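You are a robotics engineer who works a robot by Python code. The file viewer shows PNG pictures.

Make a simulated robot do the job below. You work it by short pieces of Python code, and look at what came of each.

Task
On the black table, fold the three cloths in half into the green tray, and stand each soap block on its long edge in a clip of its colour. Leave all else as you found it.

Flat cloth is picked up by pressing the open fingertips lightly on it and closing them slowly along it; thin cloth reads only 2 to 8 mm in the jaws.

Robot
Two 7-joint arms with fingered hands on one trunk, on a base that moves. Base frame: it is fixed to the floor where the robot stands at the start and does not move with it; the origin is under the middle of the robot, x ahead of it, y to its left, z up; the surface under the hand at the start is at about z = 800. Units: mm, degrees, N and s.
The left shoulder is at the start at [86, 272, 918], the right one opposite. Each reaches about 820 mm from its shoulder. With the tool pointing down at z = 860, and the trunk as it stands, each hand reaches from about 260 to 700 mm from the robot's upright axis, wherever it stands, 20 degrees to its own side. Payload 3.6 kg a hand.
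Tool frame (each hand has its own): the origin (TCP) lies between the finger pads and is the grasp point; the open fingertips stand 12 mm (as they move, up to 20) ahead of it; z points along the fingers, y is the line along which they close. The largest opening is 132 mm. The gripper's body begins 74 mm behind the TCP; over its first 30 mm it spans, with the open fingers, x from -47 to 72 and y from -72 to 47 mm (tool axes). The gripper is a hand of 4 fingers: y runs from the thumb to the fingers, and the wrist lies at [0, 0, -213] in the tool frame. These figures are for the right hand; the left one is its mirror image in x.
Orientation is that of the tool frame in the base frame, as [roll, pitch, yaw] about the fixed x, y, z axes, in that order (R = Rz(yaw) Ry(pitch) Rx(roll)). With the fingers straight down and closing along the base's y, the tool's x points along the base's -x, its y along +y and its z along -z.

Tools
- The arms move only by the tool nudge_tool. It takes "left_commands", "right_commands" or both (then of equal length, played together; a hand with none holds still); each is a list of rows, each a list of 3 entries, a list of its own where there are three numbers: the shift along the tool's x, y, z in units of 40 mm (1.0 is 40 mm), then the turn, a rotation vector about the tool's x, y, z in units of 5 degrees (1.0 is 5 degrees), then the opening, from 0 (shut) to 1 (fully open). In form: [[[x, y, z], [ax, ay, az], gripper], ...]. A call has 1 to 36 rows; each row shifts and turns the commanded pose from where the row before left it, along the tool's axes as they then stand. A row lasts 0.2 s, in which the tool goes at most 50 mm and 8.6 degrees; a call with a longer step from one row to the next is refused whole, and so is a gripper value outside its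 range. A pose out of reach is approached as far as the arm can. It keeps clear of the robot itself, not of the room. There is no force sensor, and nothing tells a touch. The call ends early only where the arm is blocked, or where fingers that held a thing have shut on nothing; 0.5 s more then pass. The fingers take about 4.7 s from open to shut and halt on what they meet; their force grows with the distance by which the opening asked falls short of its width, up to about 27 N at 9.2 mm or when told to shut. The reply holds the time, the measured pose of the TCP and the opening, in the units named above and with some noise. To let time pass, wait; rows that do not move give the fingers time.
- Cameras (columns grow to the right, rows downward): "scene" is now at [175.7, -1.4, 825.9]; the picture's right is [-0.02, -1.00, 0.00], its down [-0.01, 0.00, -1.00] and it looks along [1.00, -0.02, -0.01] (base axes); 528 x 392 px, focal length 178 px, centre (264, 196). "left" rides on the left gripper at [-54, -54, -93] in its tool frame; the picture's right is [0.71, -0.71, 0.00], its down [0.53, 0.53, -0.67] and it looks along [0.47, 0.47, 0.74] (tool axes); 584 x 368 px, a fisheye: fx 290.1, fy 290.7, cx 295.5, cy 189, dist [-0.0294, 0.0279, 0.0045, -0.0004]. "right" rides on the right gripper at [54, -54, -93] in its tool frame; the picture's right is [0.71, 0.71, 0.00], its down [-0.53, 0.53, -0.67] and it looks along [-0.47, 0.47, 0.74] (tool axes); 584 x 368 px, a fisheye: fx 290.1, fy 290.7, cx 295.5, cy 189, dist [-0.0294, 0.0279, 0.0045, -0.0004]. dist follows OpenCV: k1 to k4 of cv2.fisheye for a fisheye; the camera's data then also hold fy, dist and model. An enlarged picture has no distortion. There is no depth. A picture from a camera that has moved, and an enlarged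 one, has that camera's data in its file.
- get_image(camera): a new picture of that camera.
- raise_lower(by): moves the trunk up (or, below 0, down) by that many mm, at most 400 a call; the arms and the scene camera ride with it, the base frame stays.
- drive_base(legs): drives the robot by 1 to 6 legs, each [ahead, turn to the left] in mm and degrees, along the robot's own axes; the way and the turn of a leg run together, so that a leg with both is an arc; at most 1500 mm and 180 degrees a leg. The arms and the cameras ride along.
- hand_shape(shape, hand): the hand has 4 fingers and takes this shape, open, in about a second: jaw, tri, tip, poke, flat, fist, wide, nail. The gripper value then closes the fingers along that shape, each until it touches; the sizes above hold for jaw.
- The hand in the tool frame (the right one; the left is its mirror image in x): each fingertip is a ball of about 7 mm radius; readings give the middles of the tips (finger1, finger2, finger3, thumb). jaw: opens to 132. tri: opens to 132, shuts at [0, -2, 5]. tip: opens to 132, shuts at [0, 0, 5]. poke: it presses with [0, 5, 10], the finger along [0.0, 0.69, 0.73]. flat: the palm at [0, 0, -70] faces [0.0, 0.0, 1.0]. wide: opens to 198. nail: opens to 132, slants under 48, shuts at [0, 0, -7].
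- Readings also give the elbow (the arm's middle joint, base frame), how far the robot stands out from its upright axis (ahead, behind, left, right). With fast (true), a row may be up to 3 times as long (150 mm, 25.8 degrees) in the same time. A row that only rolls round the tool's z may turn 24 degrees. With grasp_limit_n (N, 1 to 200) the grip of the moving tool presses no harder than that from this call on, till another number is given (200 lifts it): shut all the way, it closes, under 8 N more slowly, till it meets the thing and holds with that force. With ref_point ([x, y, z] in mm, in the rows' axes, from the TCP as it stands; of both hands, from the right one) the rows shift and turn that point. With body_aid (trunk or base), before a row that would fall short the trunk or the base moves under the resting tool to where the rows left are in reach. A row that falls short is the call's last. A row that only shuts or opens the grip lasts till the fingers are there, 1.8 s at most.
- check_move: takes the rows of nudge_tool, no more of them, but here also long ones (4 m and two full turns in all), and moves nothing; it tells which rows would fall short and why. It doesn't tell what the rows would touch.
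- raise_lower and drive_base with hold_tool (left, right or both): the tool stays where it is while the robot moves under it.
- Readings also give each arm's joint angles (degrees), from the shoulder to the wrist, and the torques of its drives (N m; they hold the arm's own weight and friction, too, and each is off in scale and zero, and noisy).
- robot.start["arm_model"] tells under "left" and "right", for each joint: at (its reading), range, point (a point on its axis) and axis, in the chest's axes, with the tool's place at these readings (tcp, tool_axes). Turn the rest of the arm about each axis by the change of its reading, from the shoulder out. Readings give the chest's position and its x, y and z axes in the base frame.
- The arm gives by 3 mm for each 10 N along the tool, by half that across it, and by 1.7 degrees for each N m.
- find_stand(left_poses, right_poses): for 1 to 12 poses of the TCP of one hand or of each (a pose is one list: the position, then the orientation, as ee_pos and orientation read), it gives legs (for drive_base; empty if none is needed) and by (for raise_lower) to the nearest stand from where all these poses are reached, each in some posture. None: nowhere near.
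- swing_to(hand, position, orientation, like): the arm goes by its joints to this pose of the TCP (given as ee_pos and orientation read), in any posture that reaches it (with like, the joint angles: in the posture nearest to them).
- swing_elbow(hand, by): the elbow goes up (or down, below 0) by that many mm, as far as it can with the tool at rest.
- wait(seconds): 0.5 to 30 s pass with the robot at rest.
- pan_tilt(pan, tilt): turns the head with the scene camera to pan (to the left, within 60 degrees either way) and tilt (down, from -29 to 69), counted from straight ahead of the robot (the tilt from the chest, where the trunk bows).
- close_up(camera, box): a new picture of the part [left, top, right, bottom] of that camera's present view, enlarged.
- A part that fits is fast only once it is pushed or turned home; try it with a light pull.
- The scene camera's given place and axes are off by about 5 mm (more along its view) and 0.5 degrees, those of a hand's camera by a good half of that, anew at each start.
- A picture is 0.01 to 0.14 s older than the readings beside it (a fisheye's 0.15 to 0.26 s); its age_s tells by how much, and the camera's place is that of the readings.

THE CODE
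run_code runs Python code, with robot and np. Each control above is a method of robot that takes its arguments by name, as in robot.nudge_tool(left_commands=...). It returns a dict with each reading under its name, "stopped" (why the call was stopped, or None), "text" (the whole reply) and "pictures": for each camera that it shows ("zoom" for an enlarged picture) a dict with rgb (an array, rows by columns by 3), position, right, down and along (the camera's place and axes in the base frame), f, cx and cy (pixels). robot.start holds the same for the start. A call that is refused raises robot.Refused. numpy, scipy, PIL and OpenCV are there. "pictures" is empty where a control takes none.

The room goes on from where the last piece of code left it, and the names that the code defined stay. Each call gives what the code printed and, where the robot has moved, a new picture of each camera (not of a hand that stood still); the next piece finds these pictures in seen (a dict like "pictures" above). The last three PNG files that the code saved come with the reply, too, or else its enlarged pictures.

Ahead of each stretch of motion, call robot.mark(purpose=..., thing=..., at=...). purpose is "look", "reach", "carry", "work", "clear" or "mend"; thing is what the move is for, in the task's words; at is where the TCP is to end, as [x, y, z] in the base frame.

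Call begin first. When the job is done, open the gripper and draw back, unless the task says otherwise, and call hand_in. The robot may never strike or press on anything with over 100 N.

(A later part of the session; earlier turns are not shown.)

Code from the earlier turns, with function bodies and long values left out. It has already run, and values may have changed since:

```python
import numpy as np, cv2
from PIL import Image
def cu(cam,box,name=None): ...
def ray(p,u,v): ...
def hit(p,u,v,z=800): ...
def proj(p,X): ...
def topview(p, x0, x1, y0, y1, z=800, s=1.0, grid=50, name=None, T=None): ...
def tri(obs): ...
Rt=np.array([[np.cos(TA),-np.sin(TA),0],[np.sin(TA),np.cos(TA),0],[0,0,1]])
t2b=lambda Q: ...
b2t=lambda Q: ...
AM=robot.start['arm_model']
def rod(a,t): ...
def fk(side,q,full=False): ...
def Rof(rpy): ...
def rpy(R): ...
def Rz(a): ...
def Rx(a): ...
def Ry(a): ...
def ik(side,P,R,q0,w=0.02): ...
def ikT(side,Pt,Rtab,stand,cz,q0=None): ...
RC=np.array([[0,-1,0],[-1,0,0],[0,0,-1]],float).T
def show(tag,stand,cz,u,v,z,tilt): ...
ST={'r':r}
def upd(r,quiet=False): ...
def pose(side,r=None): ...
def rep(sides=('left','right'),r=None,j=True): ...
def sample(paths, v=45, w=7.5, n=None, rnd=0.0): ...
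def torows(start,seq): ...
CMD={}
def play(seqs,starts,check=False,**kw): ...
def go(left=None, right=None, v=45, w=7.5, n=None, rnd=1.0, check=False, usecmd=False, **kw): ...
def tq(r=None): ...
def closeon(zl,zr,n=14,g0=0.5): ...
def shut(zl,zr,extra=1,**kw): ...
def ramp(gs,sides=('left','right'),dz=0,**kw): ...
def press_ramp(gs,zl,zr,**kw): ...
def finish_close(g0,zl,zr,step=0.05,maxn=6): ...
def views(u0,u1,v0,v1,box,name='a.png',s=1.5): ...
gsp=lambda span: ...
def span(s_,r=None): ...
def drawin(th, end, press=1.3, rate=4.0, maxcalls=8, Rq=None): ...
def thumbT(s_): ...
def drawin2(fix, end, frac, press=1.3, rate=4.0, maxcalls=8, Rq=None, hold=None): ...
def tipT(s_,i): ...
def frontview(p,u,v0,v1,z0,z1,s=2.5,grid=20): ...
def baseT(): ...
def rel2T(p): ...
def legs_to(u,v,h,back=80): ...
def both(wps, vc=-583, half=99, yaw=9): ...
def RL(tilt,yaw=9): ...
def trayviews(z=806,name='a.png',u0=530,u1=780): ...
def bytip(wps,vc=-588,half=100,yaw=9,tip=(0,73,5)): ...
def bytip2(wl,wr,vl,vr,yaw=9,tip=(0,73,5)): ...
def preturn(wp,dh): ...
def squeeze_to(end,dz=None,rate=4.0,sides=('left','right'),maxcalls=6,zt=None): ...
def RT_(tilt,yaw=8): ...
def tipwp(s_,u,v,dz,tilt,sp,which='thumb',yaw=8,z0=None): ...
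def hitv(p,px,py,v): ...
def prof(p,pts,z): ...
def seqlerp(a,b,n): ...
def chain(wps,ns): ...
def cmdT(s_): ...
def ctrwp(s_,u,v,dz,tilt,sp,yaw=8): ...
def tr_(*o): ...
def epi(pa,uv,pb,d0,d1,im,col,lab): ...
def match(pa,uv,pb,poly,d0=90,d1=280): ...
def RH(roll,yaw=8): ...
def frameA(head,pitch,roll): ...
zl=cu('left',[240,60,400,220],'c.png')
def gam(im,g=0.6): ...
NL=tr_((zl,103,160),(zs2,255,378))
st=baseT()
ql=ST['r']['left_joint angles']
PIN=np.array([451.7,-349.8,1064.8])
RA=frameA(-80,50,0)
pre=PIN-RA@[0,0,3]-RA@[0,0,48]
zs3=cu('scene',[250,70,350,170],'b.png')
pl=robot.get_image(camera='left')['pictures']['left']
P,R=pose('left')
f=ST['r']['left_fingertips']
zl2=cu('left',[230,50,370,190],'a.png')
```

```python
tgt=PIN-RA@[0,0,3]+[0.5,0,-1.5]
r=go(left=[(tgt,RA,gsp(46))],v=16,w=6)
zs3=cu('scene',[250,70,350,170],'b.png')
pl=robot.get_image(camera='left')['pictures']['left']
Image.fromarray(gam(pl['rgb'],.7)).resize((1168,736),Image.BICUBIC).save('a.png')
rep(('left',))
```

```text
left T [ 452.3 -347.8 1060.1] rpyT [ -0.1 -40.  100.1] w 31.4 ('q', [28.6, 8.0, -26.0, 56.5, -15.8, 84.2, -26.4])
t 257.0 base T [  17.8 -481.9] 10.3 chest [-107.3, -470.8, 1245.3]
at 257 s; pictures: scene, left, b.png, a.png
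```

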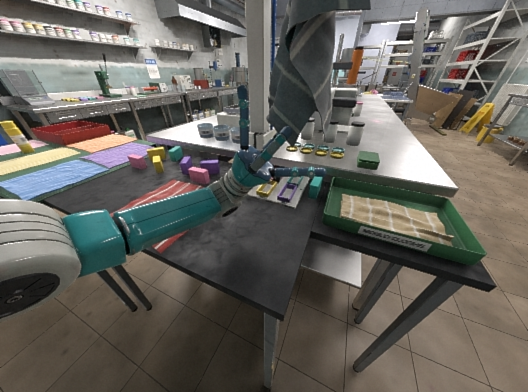

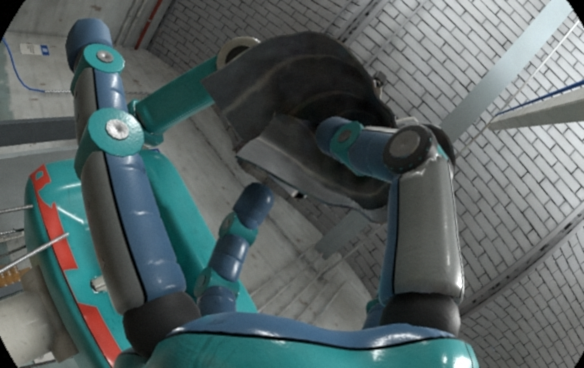

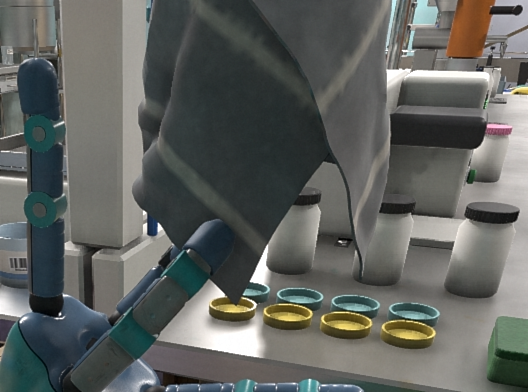

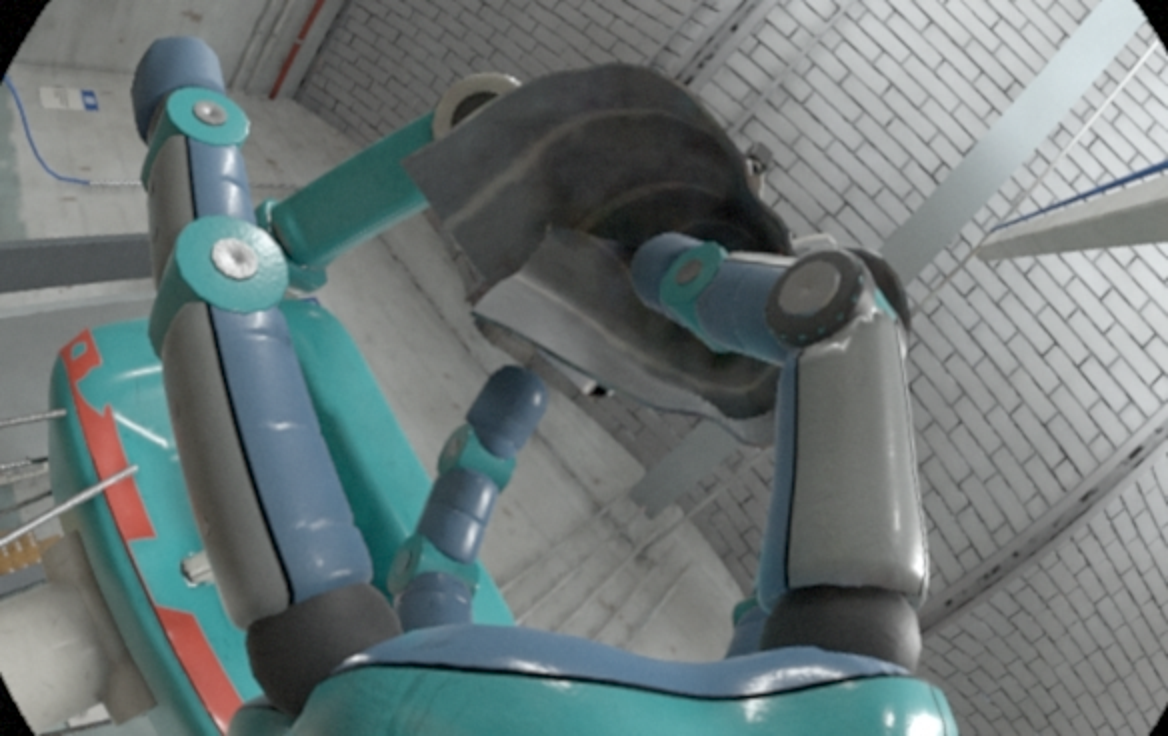

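```python
r=ramp([gsp(38),gsp(30),gsp(22),0.02,0,0,0],sides=('left',))
tq()
zs3=cu('scene',[250,70,350,170],'b.png')
pl=robot.get_image(camera='left')['pictures']['left']
Image.fromarray(gam(pl['rgb'],.7)).resize((1168,736),Image.BICUBIC).save('a.png')
```

```text
left meas-cmd [ 0.5 -0.3 -0.4] z 1060.6 w 8.1 tips [0.5, 5.5, 1.5] [0.0, -6.6, 1.8] tq [10.69, 1.14, 1.29, 3.61, 0.63, 0.37, 0.34]
right meas-cmd [  0.9   0.1 115.3] z 1293.3 w 11.5 tips [-0.1, 5.8, 2.0] [0.6, -5.1, 0.8] tq [14.76, 6.52, 4.04, -0.79, 0.06, -0.08, -0.05]
at 261 s; pictures: scene, left, b.png, a.png
```

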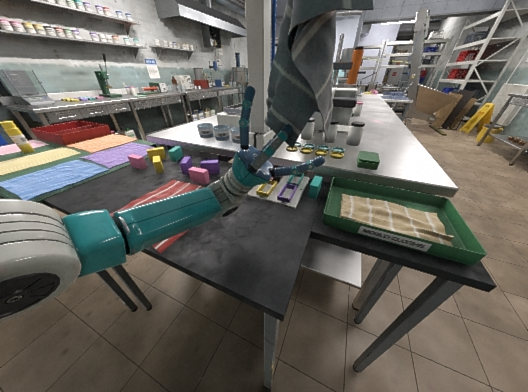

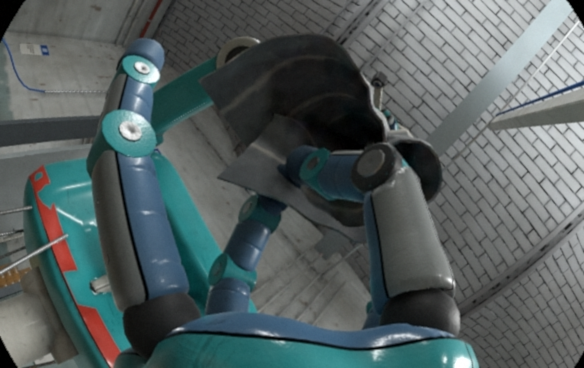

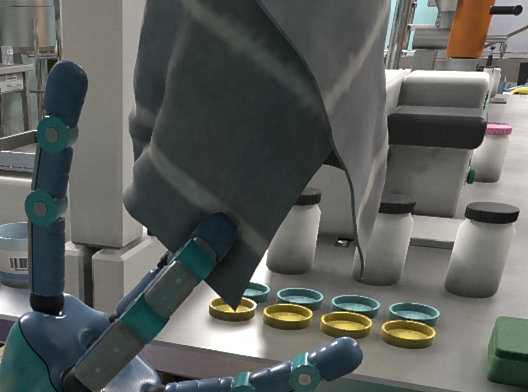

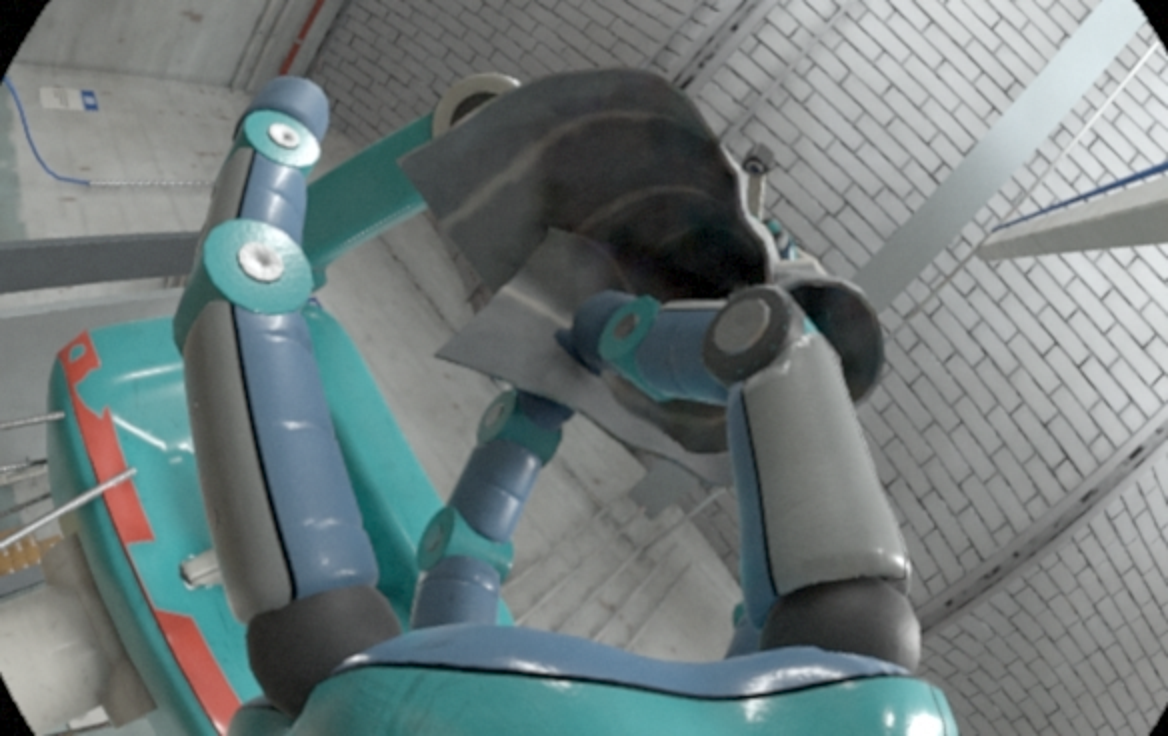

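```python
for s_ in ('left','right'): CMD[s_]=pose(s_)
def RX(a,yaw=9,tilt=0): return Rz(yaw)@Ry(-tilt)@Rx(a)@RC
print(rpy(RX(-140,10)),rpy(Rt.T@pose('left')[1]))
Lw=[([448,-322,1105],RX(-105,10),0),([440,-305,1165],RX(-65,10),0),([432,-315,1215],RX(-35,10),0),([428,-335,1245],RX(-18,10),0)]
Rw=[([436,-450,1265],RX(8,8),0),([438,-500,1215],RX(20,8),0),([436,-515,1165],RX(35,8),0),([434,-505,1125],RX(50,8),0)]
st=baseT()
ql=ST['r']['left_joint angles'];qr=ST['r']['right_joint angles']
def simq(side,wps,q,cz,st,n=4,show=True):
    P0,R0=pose(side);cur=(b2t(P0),Rt.T@R0,0)
    for wp in wps:
        for P,R,g in seqlerp(cur,(np.array(wp[0],float),wp[1],wp[2]),n):
            q,e,a=ikT(side,b2t(P),Rt.T@R,st,cz,q)
        if show: print(side,np.round(q),round(e,1),round(a,1))
        cur=(np.array(wp[0],float),wp[1],wp[2])
    return q
simq('left',Lw,ql,1245.3,st);simq('right',Rw,qr,1245.3,st)
print([round(np.linalg.norm(np.array(a[0])-b[0])) for a,b in zip(Lw,Rw)])
go(left=Lw,right=Rw,v=25,w=6,check=True);
```

```text
[  0. -40. 100.] [ -0.1 -40.  100.1]
left [ 30.  36. -33.  90. -29.  55.  -3.] 0.0 0.0
left [ 60.  62. -51. 106. -49.  48.  37.] 0.0 0.0
left [ 89.  59. -63. 103. -61.  69.  63.] 0.0 0.0
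left [103.  50. -68.  95. -63.  84.  70.] 0.0 0.0
right [  97.   33.  -49.   88.  103. -109.  -97.] 0.0 0.0
right [ 81.  45. -42. 105. 102. -98. -99.] 0.0 0.0
right [  63.   51.  -35.  115.   99.  -84. -105.] 0.0 0.0
right [  47.   50.  -31.  117.   97.  -70. -114.] 0.0 0.0
[205, 201, 206, 208]
every row is in reach
left fingertips at the last pose, as now bent (base frame): [[332.0, -364.0, 1218.0], [322.0, -434.0, 1244.0], [320.0, -509.0, 1267.0], [332.0, -435.0, 1244.0]]
right fingertips at the last pose, as now bent (base frame): [[283.0, -644.0, 1064.0], [284.0, -597.0, 1123.0], [295.0, -548.0, 1180.0], [294.0, -599.0, 1124.0]]
at 261 s; pictures: scene
```

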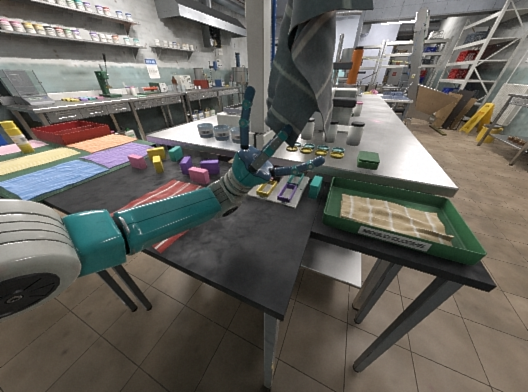

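```python
robot.mark(purpose='mend',thing='grey cloth',at=t2b(Lw[-1][0]).tolist())
r=go(left=Lw,right=Rw,v=25,w=6)
rep()
r=upd(robot.pan_tilt(pan=5,tilt=12))
zs3=cu('scene',[150,60,410,260],'b.png')
```

```text
left T [ 428.1 -334.7 1245.7] rpyT [-179.9  -18.2  -79.8] w 8.1 ('q', [104.2, 50.1, -69.4, 94.5, -61.8, 83.3, 69.7])
right T [ 434.1 -504.1 1124.6] rpyT [-179.7   50.1  -81.6] w 11.1 ('q', [54.8, 58.0, -42.1, 117.2, 103.5, -59.4, -116.6])
t 265.7 base T [  17.8 -481.9] 10.3 chest [-107.6, -470.5, 1246.0]
at 267 s; pictures: scene, right, left, b.png
```

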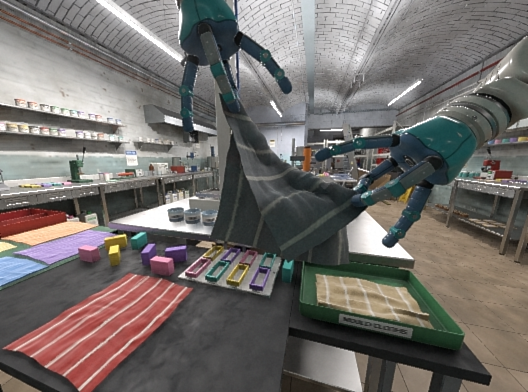

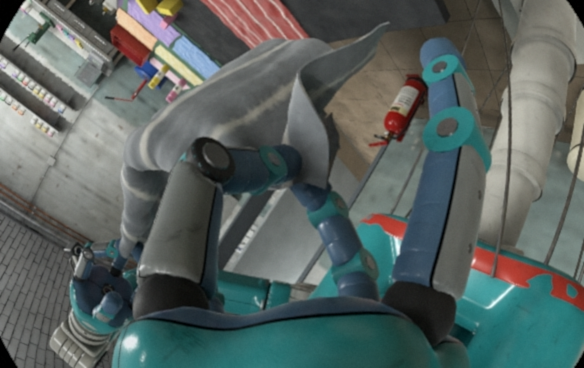

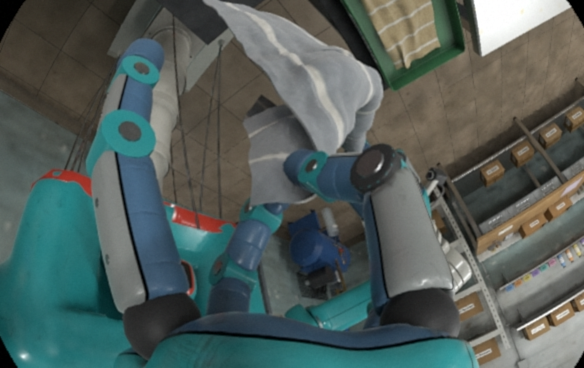

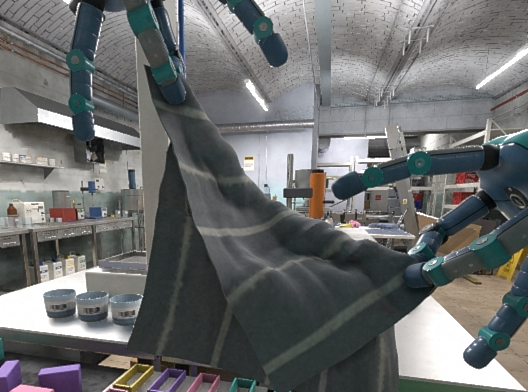

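```python
a=cmdT('right')
seq=chain([a,(a[0]+[0,4,-4],a[1],0.16),(a[0]+[0,4,-4],a[1],0.3),(a[0]+[0,-12,-10],a[1],0.32)],[3,3,3])
r=play({'right':seq},{'right':CMD['right']})
rep()
zs3=cu('scene',[130,60,370,330],'b.png')
```

```text
left T [ 428.4 -334.9 1245.6] rpyT [180.  -18.2 -79.8] w 7.8 ('q', [104.2, 50.1, -69.5, 94.5, -61.8, 83.3, 69.6])
right T [ 433.9 -515.7 1114. ] rpyT [-179.7   50.1  -81.6] w 42.2 ('q', [53.1, 60.0, -42.6, 117.8, 104.6, -58.3, -119.0])
t 270.3 base T [  17.8 -481.9] 10.3 chest [-107.5, -470.8, 1246.1]
at 271 s; pictures: scene, right, b.png
```

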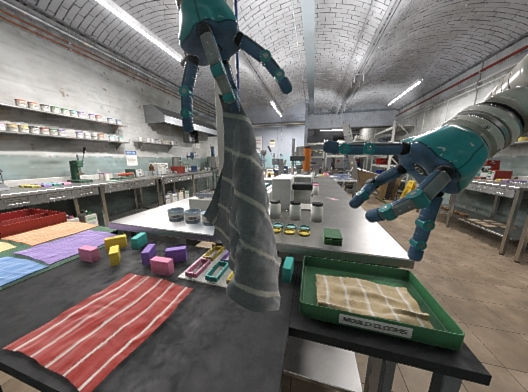

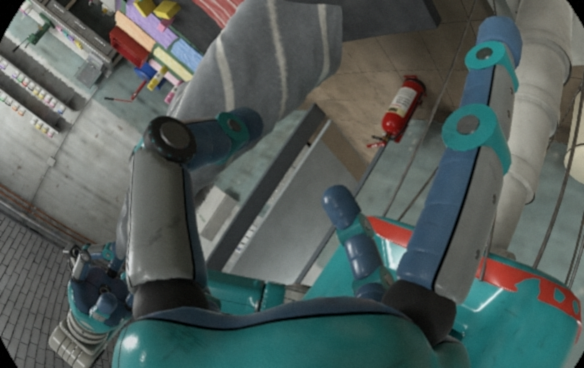

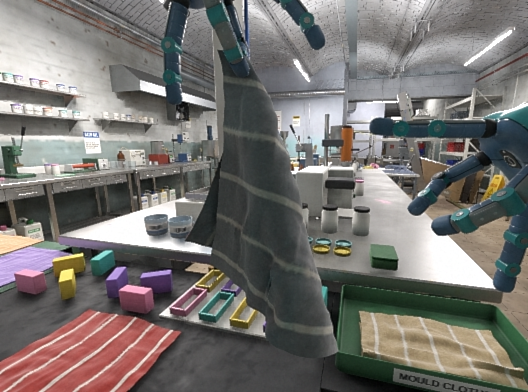

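```python
r=upd(robot.wait(seconds=2))
zs3=cu('scene',[150,90,330,330]);Image.fromarray(gam(zs3['rgb'],.7)).resize((zs3['rgb'].shape[1]*2,zs3['rgb'].shape[0]*2),Image.BICUBIC).save('b.png')
pl=robot.get_image(camera='left')['pictures']['left'];pr=robot.get_image(camera='right')['pictures']['right']
Image.fromarray(gam(pl['rgb'],.8)).resize((1168,736),Image.BICUBIC).save('a.png')
Image.fromarray(gam(pr['rgb'],.8)).resize((1168,736),Image.BICUBIC).save('c.png')
print(zs3['rgb'].shape)
```

```text
(392, 528, 3)
at 277 s; pictures: scene, b.png, a.png, c.png
```

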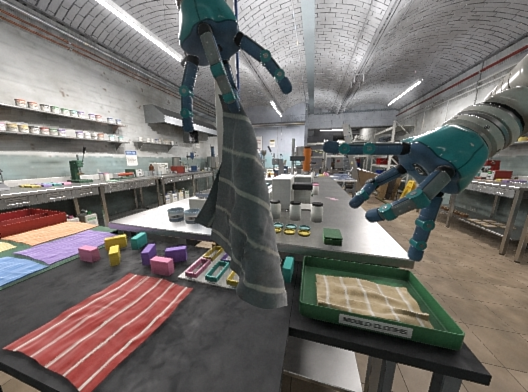

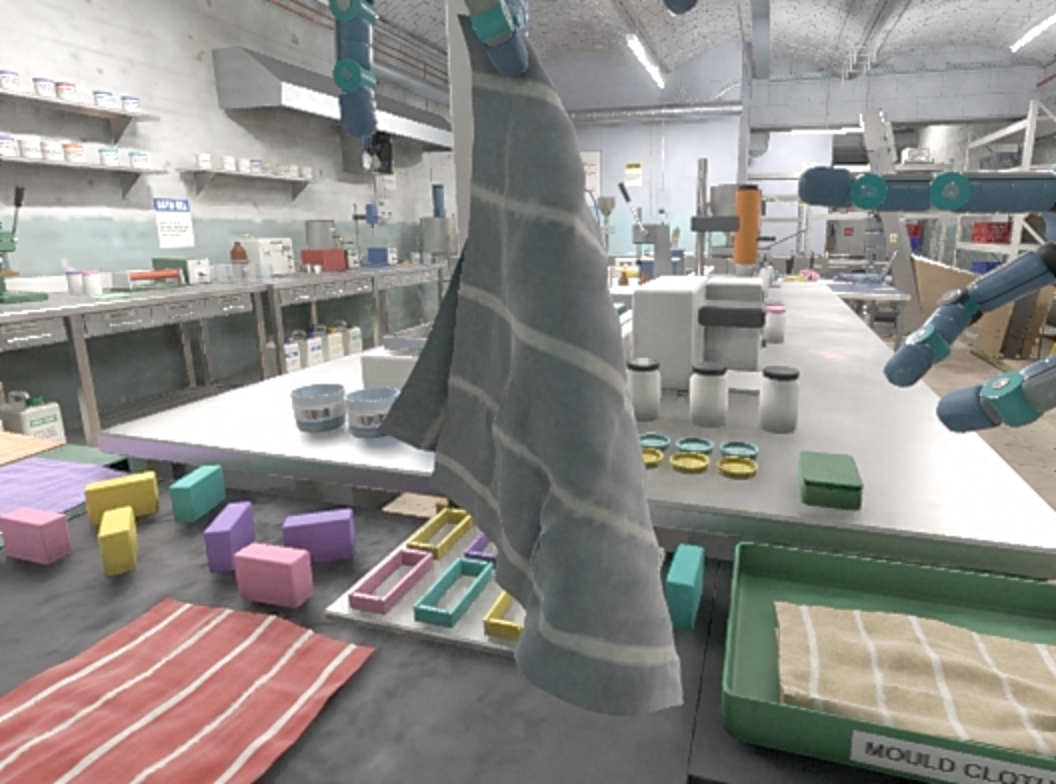

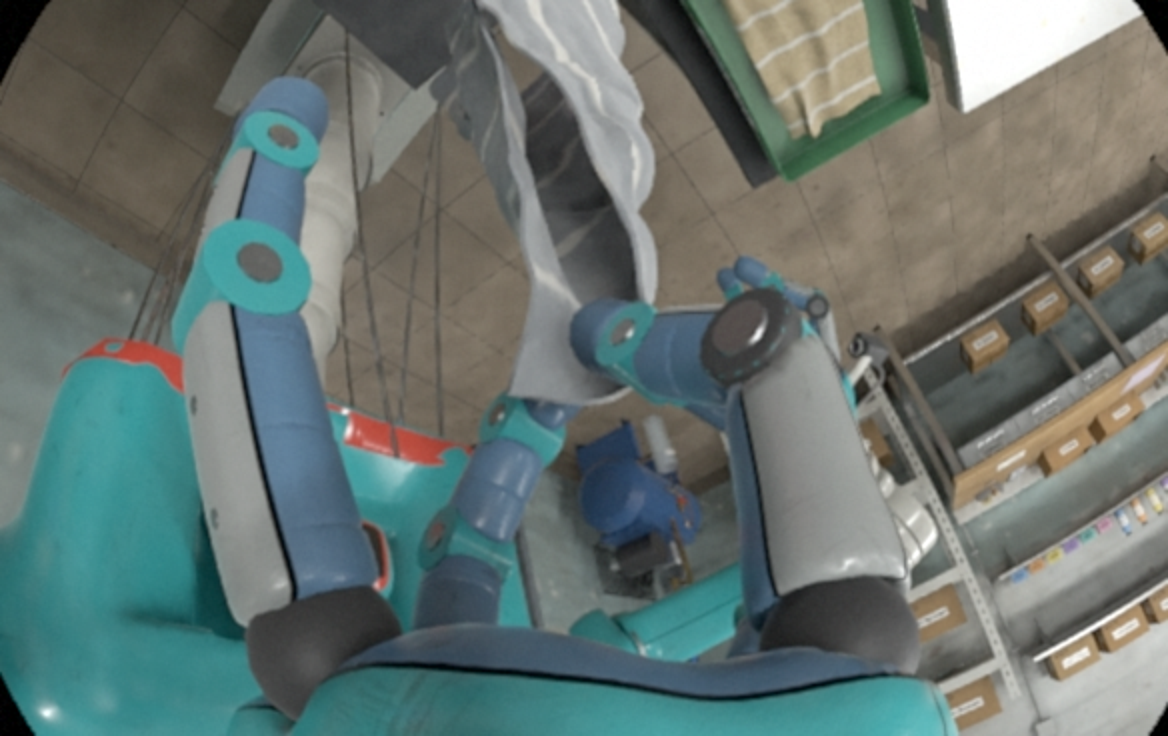

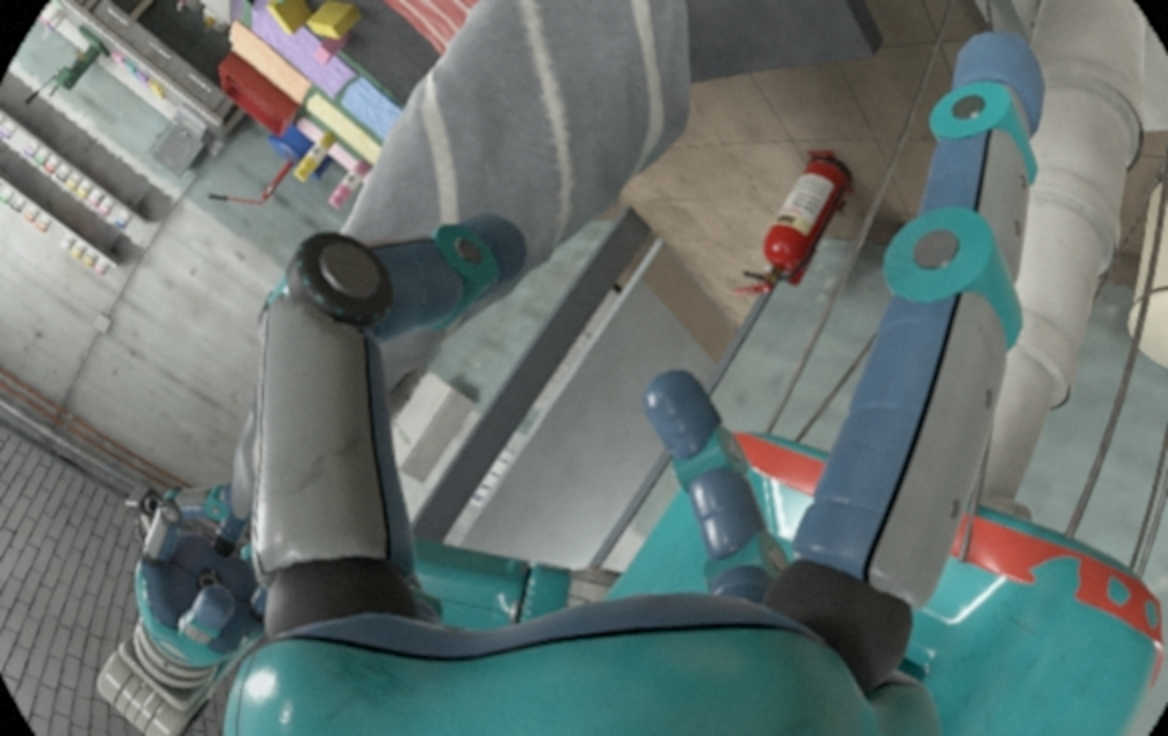

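```python
Pl=b2t(pose('left')[0])
def hitT(p,px,py,z): return b2t(hit(p,px,py,z))
for nm,uv in (('FL',(190,215)),('NR',(216.5,242.5)),('FR',(341,352))):
    for z in ((1015,1025,1035,1045) if nm!='FR' else (930,945,960)):
        X=hitT(zs3,*uv,z);print(nm,X,round(np.linalg.norm(X-Pl),1))
ql=ST['r']['left_joint angles'];st=baseT()
for sg in (1,-1):
    print(sg)
    simq('left',[([428,-335,1245],RX(-18*(1-k/4),10+sg*45*k),0) for k in (1,2,3,4)],ql,1246,st)
zs4=cu('scene',[180,180,260,260],'b.png')
```

```text
FL [ 557.  -155.4 1015. ] 319.3
FL [ 533.7 -173.4 1025. ] 293.0
FL [ 510.4 -191.3 1035. ] 267.8
FL [ 487.2 -209.3 1045. ] 243.9
NR [ 480.6 -249.7 1015. ] 251.3
NR [ 462.1 -261.8 1025. ] 234.8
NR [ 443.6 -273.9 1035. ] 219.8
NR [ 425.1 -286.  1045. ] 206.5
FR [ 442.8 -413.4  930. ] 325.5
FR [ 427.  -415.2  945. ] 311.1
FR [ 411.2 -417.1  960. ] 297.7
1
left [113.  50. -79. 100. -67.  80. 120.] 0.0 0.0
left [121.  44. -87.  95. -64.  84. 163.] 0.0 0.0
left [ 154.   24. -142.   87.  -11.   65.  170.] 0.0 0.0
left [ 145.   33. -145.   89.    6.   57.  170.] 38.6 33.4
-1
left [103.  41. -66.  82. -61.  99.  24.] 0.0 0.0
left [103.  35. -64.  78. -66. 109. -19.] 0.0 0.0
left [102.  34. -61.  82. -73. 111. -61.] 0.0 0.0
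left [  99.   35.  -56.   86.  -77.  110. -104.] 0.0 0.0
at 277 s; pictures: b.png
```

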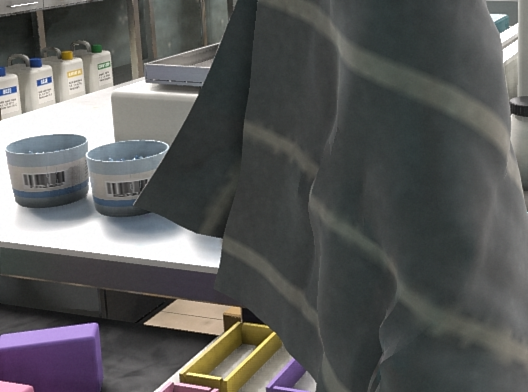

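```python
for s_ in ('left','right'): CMD[s_]=pose(s_)
Lw=[([428+22*k/4,-335+15*k/4,1245],RX(-18*(1-k/4),10-41*k),0) for k in (1,2,3,4)]
Rw=[([434+16*k/4,-516-14*k/4,1114-50*k/4],RX(50+40*k/4,8-6*k/4),gsp(56)) for k in (1,2,3,4)]
simq('left',Lw,ST['r']['left_joint angles'],1246,st);simq('right',Rw,ST['r']['right_joint angles'],1246,st)
c=go(left=Lw,right=Rw,v=25,w=7,check=True)
if 'every row' in c['text']:
    robot.mark(purpose='mend',thing='grey cloth second corner',at=t2b(Rw[-1][0]).tolist())
    r=go(left=Lw,right=Rw,v=25,w=7)
    r=upd(robot.wait(seconds=1.5))
    rep()
    zs3=cu('scene',[190,150,370,290],'b.png')
    pr=robot.get_image(camera='right')['pictures']['right'];Image.fromarray(gam(pr['rgb'],.8)).resize((1168,736),Image.BICUBIC).save('c.png')
```

```text
left [103.  41. -67.  82. -61.  98.  26.] 0.0 0.0
left [103.  35. -65.  76. -66. 108. -14.] 0.0 0.0
left [103.  34. -63.  78. -73. 110. -54.] 0.0 0.0
left [100.  36. -59.  81. -77. 109. -94.] 0.0 0.0
right [  42.   60.  -39.  117.  108.  -51. -128.] 0.0 0.0
right [  33.   56.  -34.  115.  114.  -47. -140.] 0.0 0.0
right [  24.   50.  -28.  112.  120.  -46. -153.] 0.0 0.0
right [  17.   42.  -23.  106.  126.  -49. -165.] 0.0 0.0
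every row is in reach
left fingertips at the last pose, as now bent (base frame): [[365.0, -498.0, 1241.0], [355.0, -424.0, 1243.0], [337.0, -351.0, 1241.0], [347.0, -426.0, 1244.0]]
right fingertips at the last pose, as now bent (base frame): [[295.0, -637.0, 967.0], [271.0, -617.0, 1064.0], [295.0, -635.0, 1157.0], [325.0, -630.0, 1064.0]]
left T [ 449.2 -319.4 1244.5] rpyT [179.9  -0.1 116.1] w 7.8 ('q', [107.6, 39.2, -70.6, 81.5, -69.5, 101.4, -96.1])
right T [ 450.1 -530.1 1063.8] rpyT [ 70.1  89.7 162. ] w 42.2 ('q', [16.6, 40.2, -21.2, 106.3, 123.8, -50.6, -163.0])
t 284.1 base T [  17.8 -481.9] 10.3 chest [-107.6, -470.7, 1246.0]
at 285 s; pictures: scene, right, left, b.png, c.png
```

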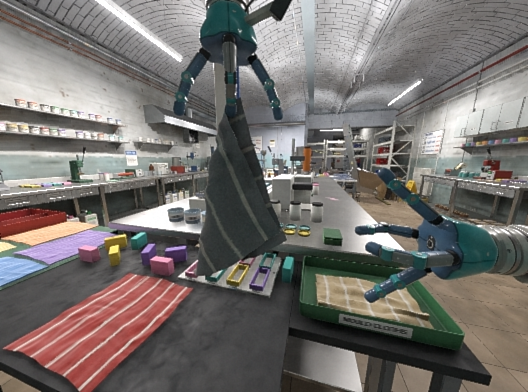

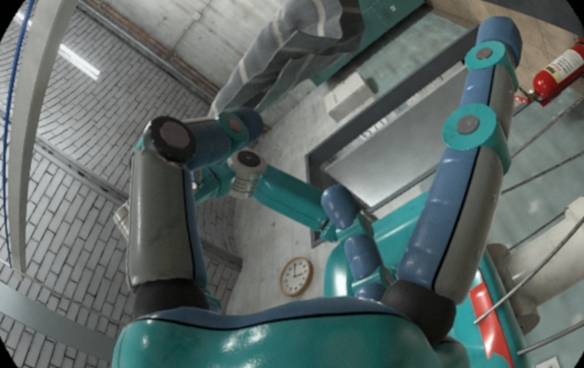

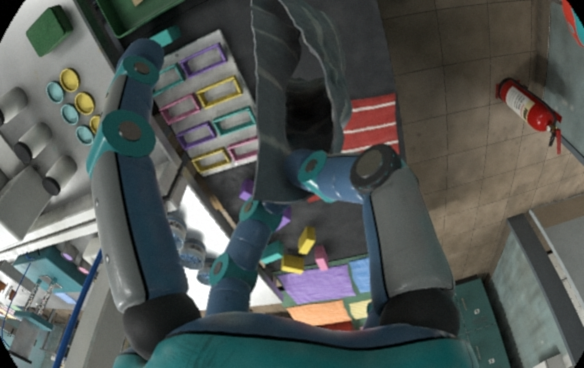

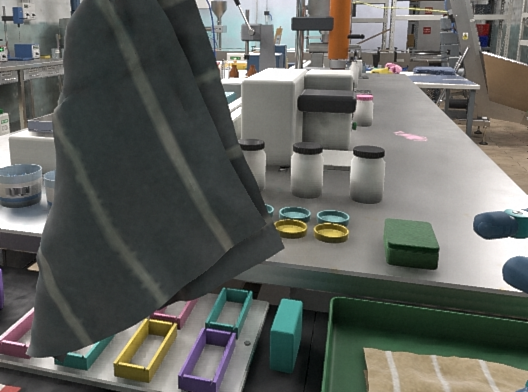

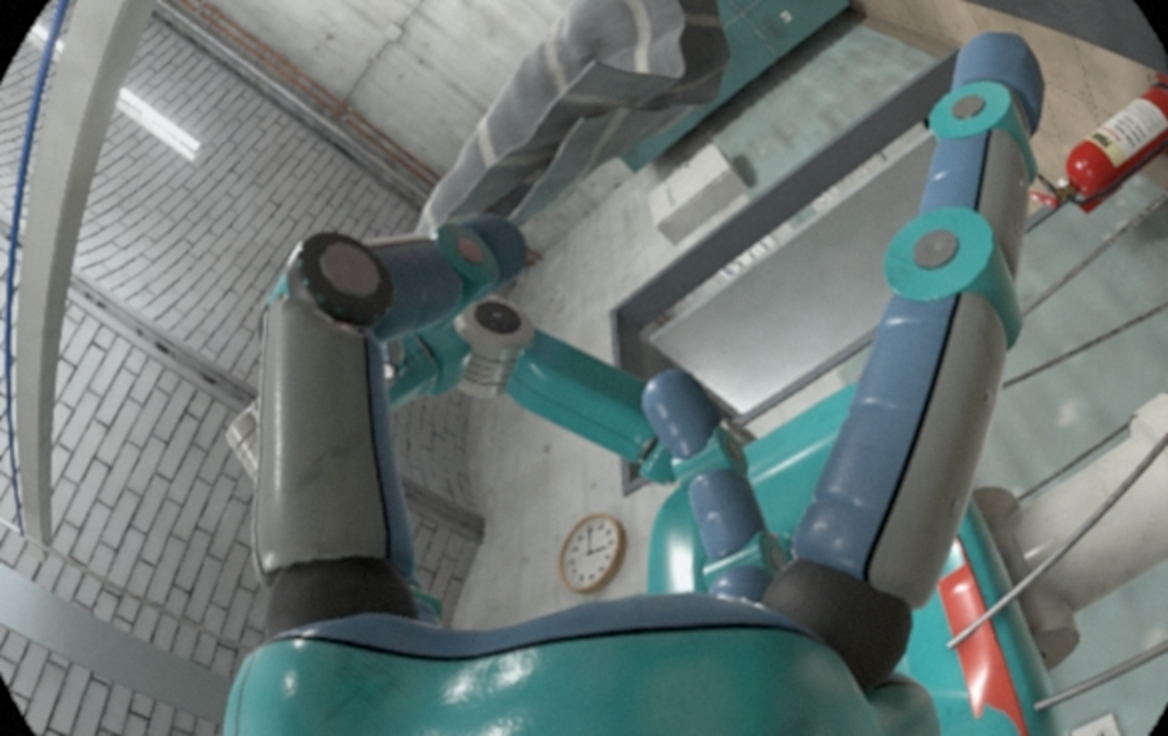

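```python
zs5=cu('scene',[240,195,310,265]);Image.fromarray(gam(zs5['rgb'],.55)).save('b.png')
zr=cu('right',[240,0,370,130]);Image.fromarray(gam(zr['rgb'],.7)).save('a.png')
zl=cu('left',[220,0,360,140]);Image.fromarray(gam(zl['rgb'],.6)).save('c.png')
print(zs5['rgb'].shape,zr['rgb'].shape)
```

```text
(392, 528, 3) (584, 584, 3)
at 285 s; pictures: b.png, a.png, c.png
```

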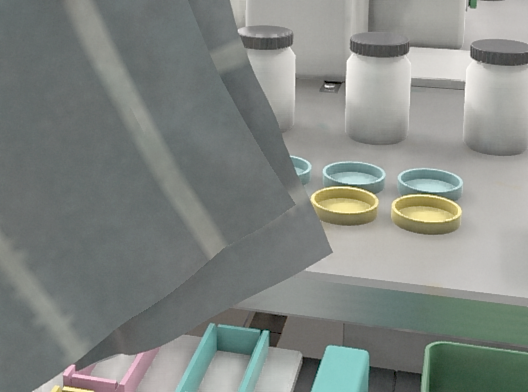

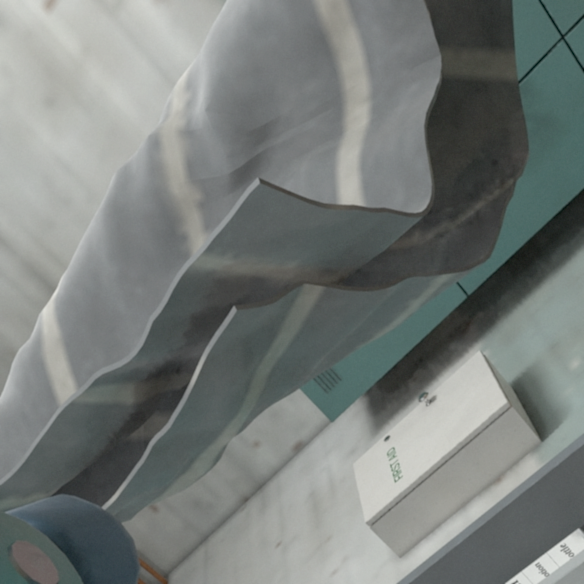

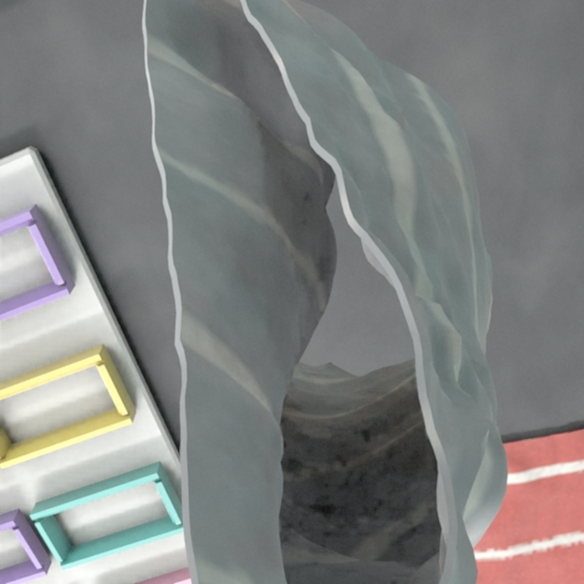

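```python
FL=tr_((zr,236,307),(zs5,295,205))
NR=tr_((zr,260,180),(zs5,332,252))
print('FL upper')
FLu=[(236,307),(205,350),(188,390),(160,430),(130,470),(105,507)]
for uv in [(268,160),(240,115),(220,78),(205,35),(190,0)]: print(match(zs5,uv,zr,FLu,220,400))
print('FL lower')
FLl=[(236,307),(270,303),(303,284),(370,290),(410,278),(460,271),(490,258),(520,180)]
for uv in [(260,228),(226,248),(190,278),(140,312),(78,362)]: print(match(zs5,uv,zr,FLl,220,400))
print('NR upper')
NRu=[(260,180),(230,215),(190,263),(165,295),(145,335),(100,372),(60,408),(15,470)]
for uv in [(312,205),(293,160),(270,110),(245,50),(228,0)]: print(match(zs5,uv,zr,NRu,220,400))
print('NR lower')
NRl=[(260,180),(300,197),(350,207),(420,213),(432,195),(428,120),(440,60)]
for uv in [(295,274),(250,295),(200,325),(150,347)]: print(match(zs5,uv,zr,NRl,220,400))
```

```text
[ 455.5 -397.2 1057.1] [0.1, 0.1]
[ 470.2 -406.6 1036.2] [0.4, 0.4]
FL upper
(array([ 452. , -389.7, 1071.7]), np.float64(0.45307661272285527))
(array([ 446.5, -382.5, 1086.4]), np.float64(0.9611616889131185))
(array([ 444. , -377.3, 1097.6]), np.float64(0.9117066927318677))
(array([ 442.1, -373.5, 1110.2]), np.float64(0.6132888116770996))
(array([ 439.7, -369.9, 1120.3]), np.float64(0.1324383258390684))
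FL lower
(array([ 448.3, -388.4, 1052. ]), np.float64(0.6193502071188336))
(array([ 443.7, -379.4, 1046.7]), np.float64(0.49959135580902486))
(array([ 433.5, -371.4, 1041.3]), np.float64(0.3947816494786751))
(array([ 423.6, -359.8, 1034.4]), np.float64(0.9907772807195011))
(array([ 410.8, -346.3, 1024.4]), np.float64(0.303774609974694))
NR upper
(array([ 468.7, -400.2, 1052. ]), np.float64(0.7491516988111949))
(array([ 467.2, -394.4, 1066.6]), np.float64(0.16285564041733702))
(array([ 464.6, -387.5, 1082.7]), np.float64(0.6923484036738089))
(array([ 465.1, -379.6, 1100.6]), np.float64(0.6356210532938403))
(array([ 464.8, -374.4, 1115.6]), np.float64(0.888973962729763))
NR lower
(array([ 459.8, -397. , 1033. ]), np.float64(0.19545554506956045))
(array([ 450.4, -385.2, 1029.3]), np.float64(1.132338154475252))
(array([ 438.9, -372.9, 1023.9]), np.float64(1.106476787719786))
(array([ 431. , -360.1, 1019.4]), np.float64(0.1270686716868557))
at 285 s; pictures: none, as the robot has not moved
```

```python
def toolpt(p,side,px,py,x):
    P,R=pose(side);o,d=ray(p,px,py);o=R.T@(o-P);d=R.T@d
    return o+d*(x-o[0])/d[0]
print(ST['r']['right_fingertips'])
for nm,uv,x in (('thumb tip',(249,123),0),('thumb dip',(232.5,125),8),('thumb pip',(171.5,138.5),10),('f2 tip',(337,200),0),('f2 dip',(367,228),8)):
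    print(nm,toolpt(pr,'right',*uv,x))
P,R=pose('right');f=ST['r']['right_fingertips']
im=cv2.resize(gam(pr['rgb'],.8),None,fx=3,fy=3,interpolation=cv2.INTER_CUBIC)
for i in range(4):
    c=P+R@np.array(f[i]);uv=proj(pr,c);rr=7*290/np.linalg.norm(c-pr['position'])
    cv2.circle(im,(int(uv[0]*3+1),int(uv[1]*3+1)),int(rr*3),(255,255,0),1)
Image.fromarray(im[0:900,400:1700]).save('a.png')
```

```text
[[96.7, -0.5, -8.8], [0.6, 28.1, 5.2], [-94.5, -0.1, -6.1], [0.4, -27.3, 5.2]]
thumb tip [  0.  -26.2  14.7]
thumb dip [  8.  -35.9  -9.2]
thumb pip [ 10.  -50.8 -35.7]
f2 tip [ 0.  30.   9.5]
f2 dip [ 8.  39.3 -8. ]
at 285 s; pictures: a.png
```

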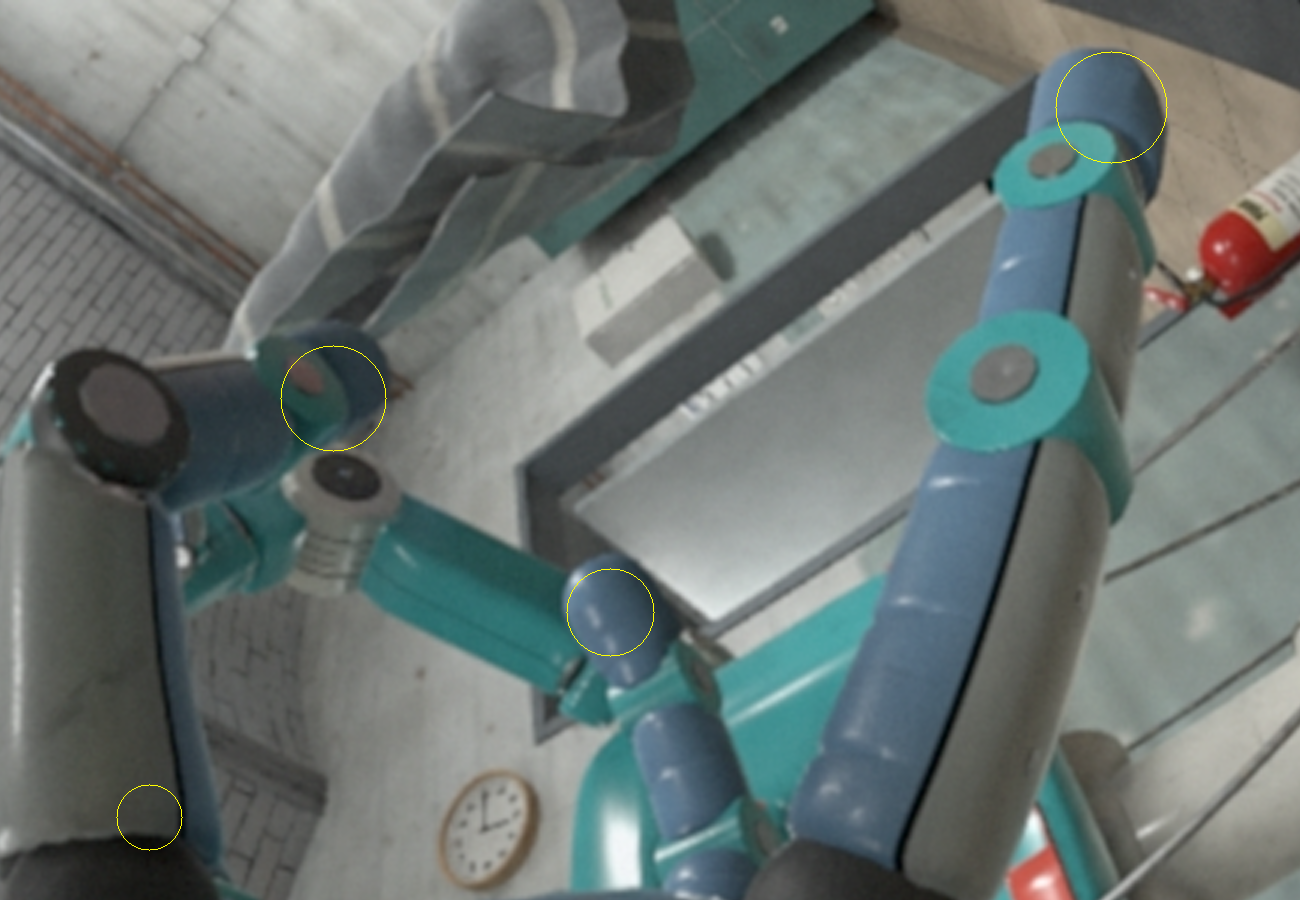

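```python
RR=RX(90,2)
def thumbwp(X,sp,R=RR): return (np.array(X,float)-R@np.array([0,-sp/2,5.]),R,max(0,gsp(sp)))
dirn=np.array([-0.585,0.81,0])
E=np.array([452,-371.5,1116.])
r=go(right=[thumbwp(E-26*dirn,46)],v=30)
rep(('right',))
zs5=cu('scene',[220,150,330,260]);Image.fromarray(gam(zs5['rgb'],.55)).save('b.png')
zr=cu('right',[200,0,420,220]);Image.fromarray(gam(zr['rgb'],.7)).save('a.png')
zl=cu('left',[180,0,380,200]);Image.fromarray(gam(zl['rgb'],.6)).save('c.png')
P,R=pose('right');th=P+R@np.array(ST['r']['right_fingertips'][3]);print(b2t(th),proj(zr,th),proj(zr,t2b(E)),proj(zl,th),proj(zl,t2b(E)),proj(zs5,th))
```

```text
code114:6: UserWarning: Gimbal lock detected. Setting third angle to zero since it is not possible to uniquely determine all angles.
  rep(('right',))
right T [ 443.9 -398.5 1116.2] rpyT [-92.  90.   0.] w 31.8 ('q', [34.3, 32.7, -36.7, 107.5, 107.3, -33.3, -143.2])
t 286.7 base T [  17.7 -481.9] 10.3 chest [-107.5, -470.8, 1245.7]
[ 464.7 -392.  1116.9] [160.9 412.3] [215.7 390.8] [190.6  17.1] [268.7  88.8] [278.4 158.9]
at 287 s; pictures: scene, right, b.png, a.png, c.png
```

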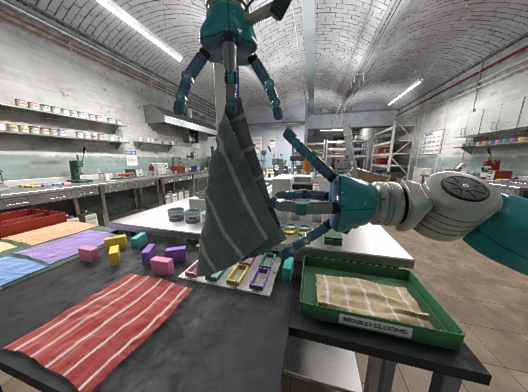

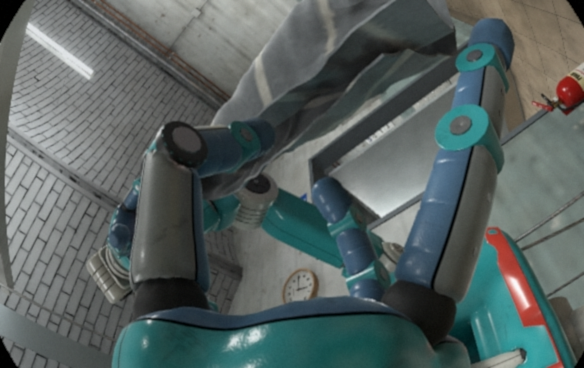

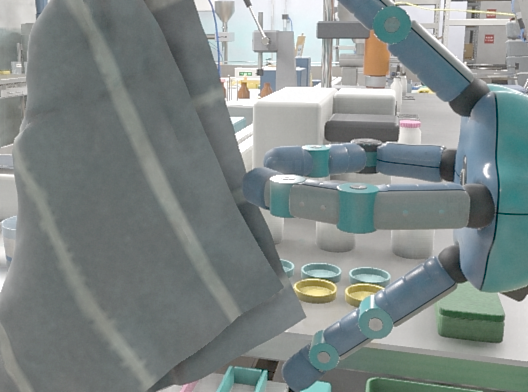

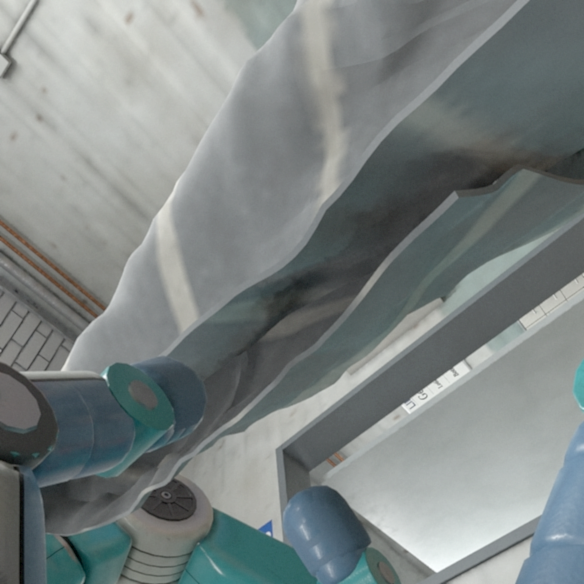

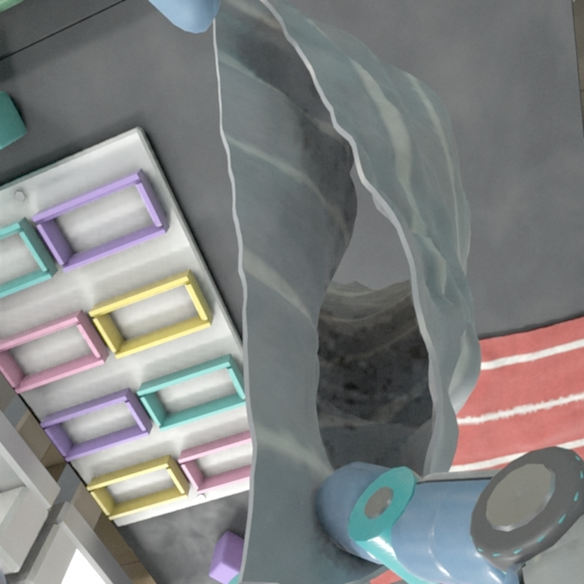

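```python
off=np.array([1.5,0,0])
r=go(right=[thumbwp(E+off,46),thumbwp(np.array([446.5,-364,1110])+off,46),thumbwp(np.array([445,-366.5,1088])+off,46),thumbwp(np.array([445,-366.5,1068])+off,46)],v=9,rnd=0.8)
rep(('right',))
zs5=cu('scene',[220,170,330,280]);Image.fromarray(gam(zs5['rgb'],.55)).save('b.png')
zr=cu('right',[200,40,420,260]);Image.fromarray(gam(zr['rgb'],.7)).save('a.png')
zl=cu('left',[180,0,380,200]);Image.fromarray(gam(zl['rgb'],.6)).save('c.png')
```

```text
code115:3: UserWarning: Gimbal lock detected. Setting third angle to zero since it is not possible to uniquely determine all angles.
  rep(('right',))
right T [ 424.  -371.9 1068. ] rpyT [-91.9  90.    0. ] w 32.2 ('q', [30.6, 27.4, -40.7, 104.2, 105.4, -31.3, -149.7])
t 289.4 base T [  17.8 -481.9] 10.3 chest [-107.5, -470.7, 1246.1]
at 291 s; pictures: scene, right, b.png, a.png, c.png
```

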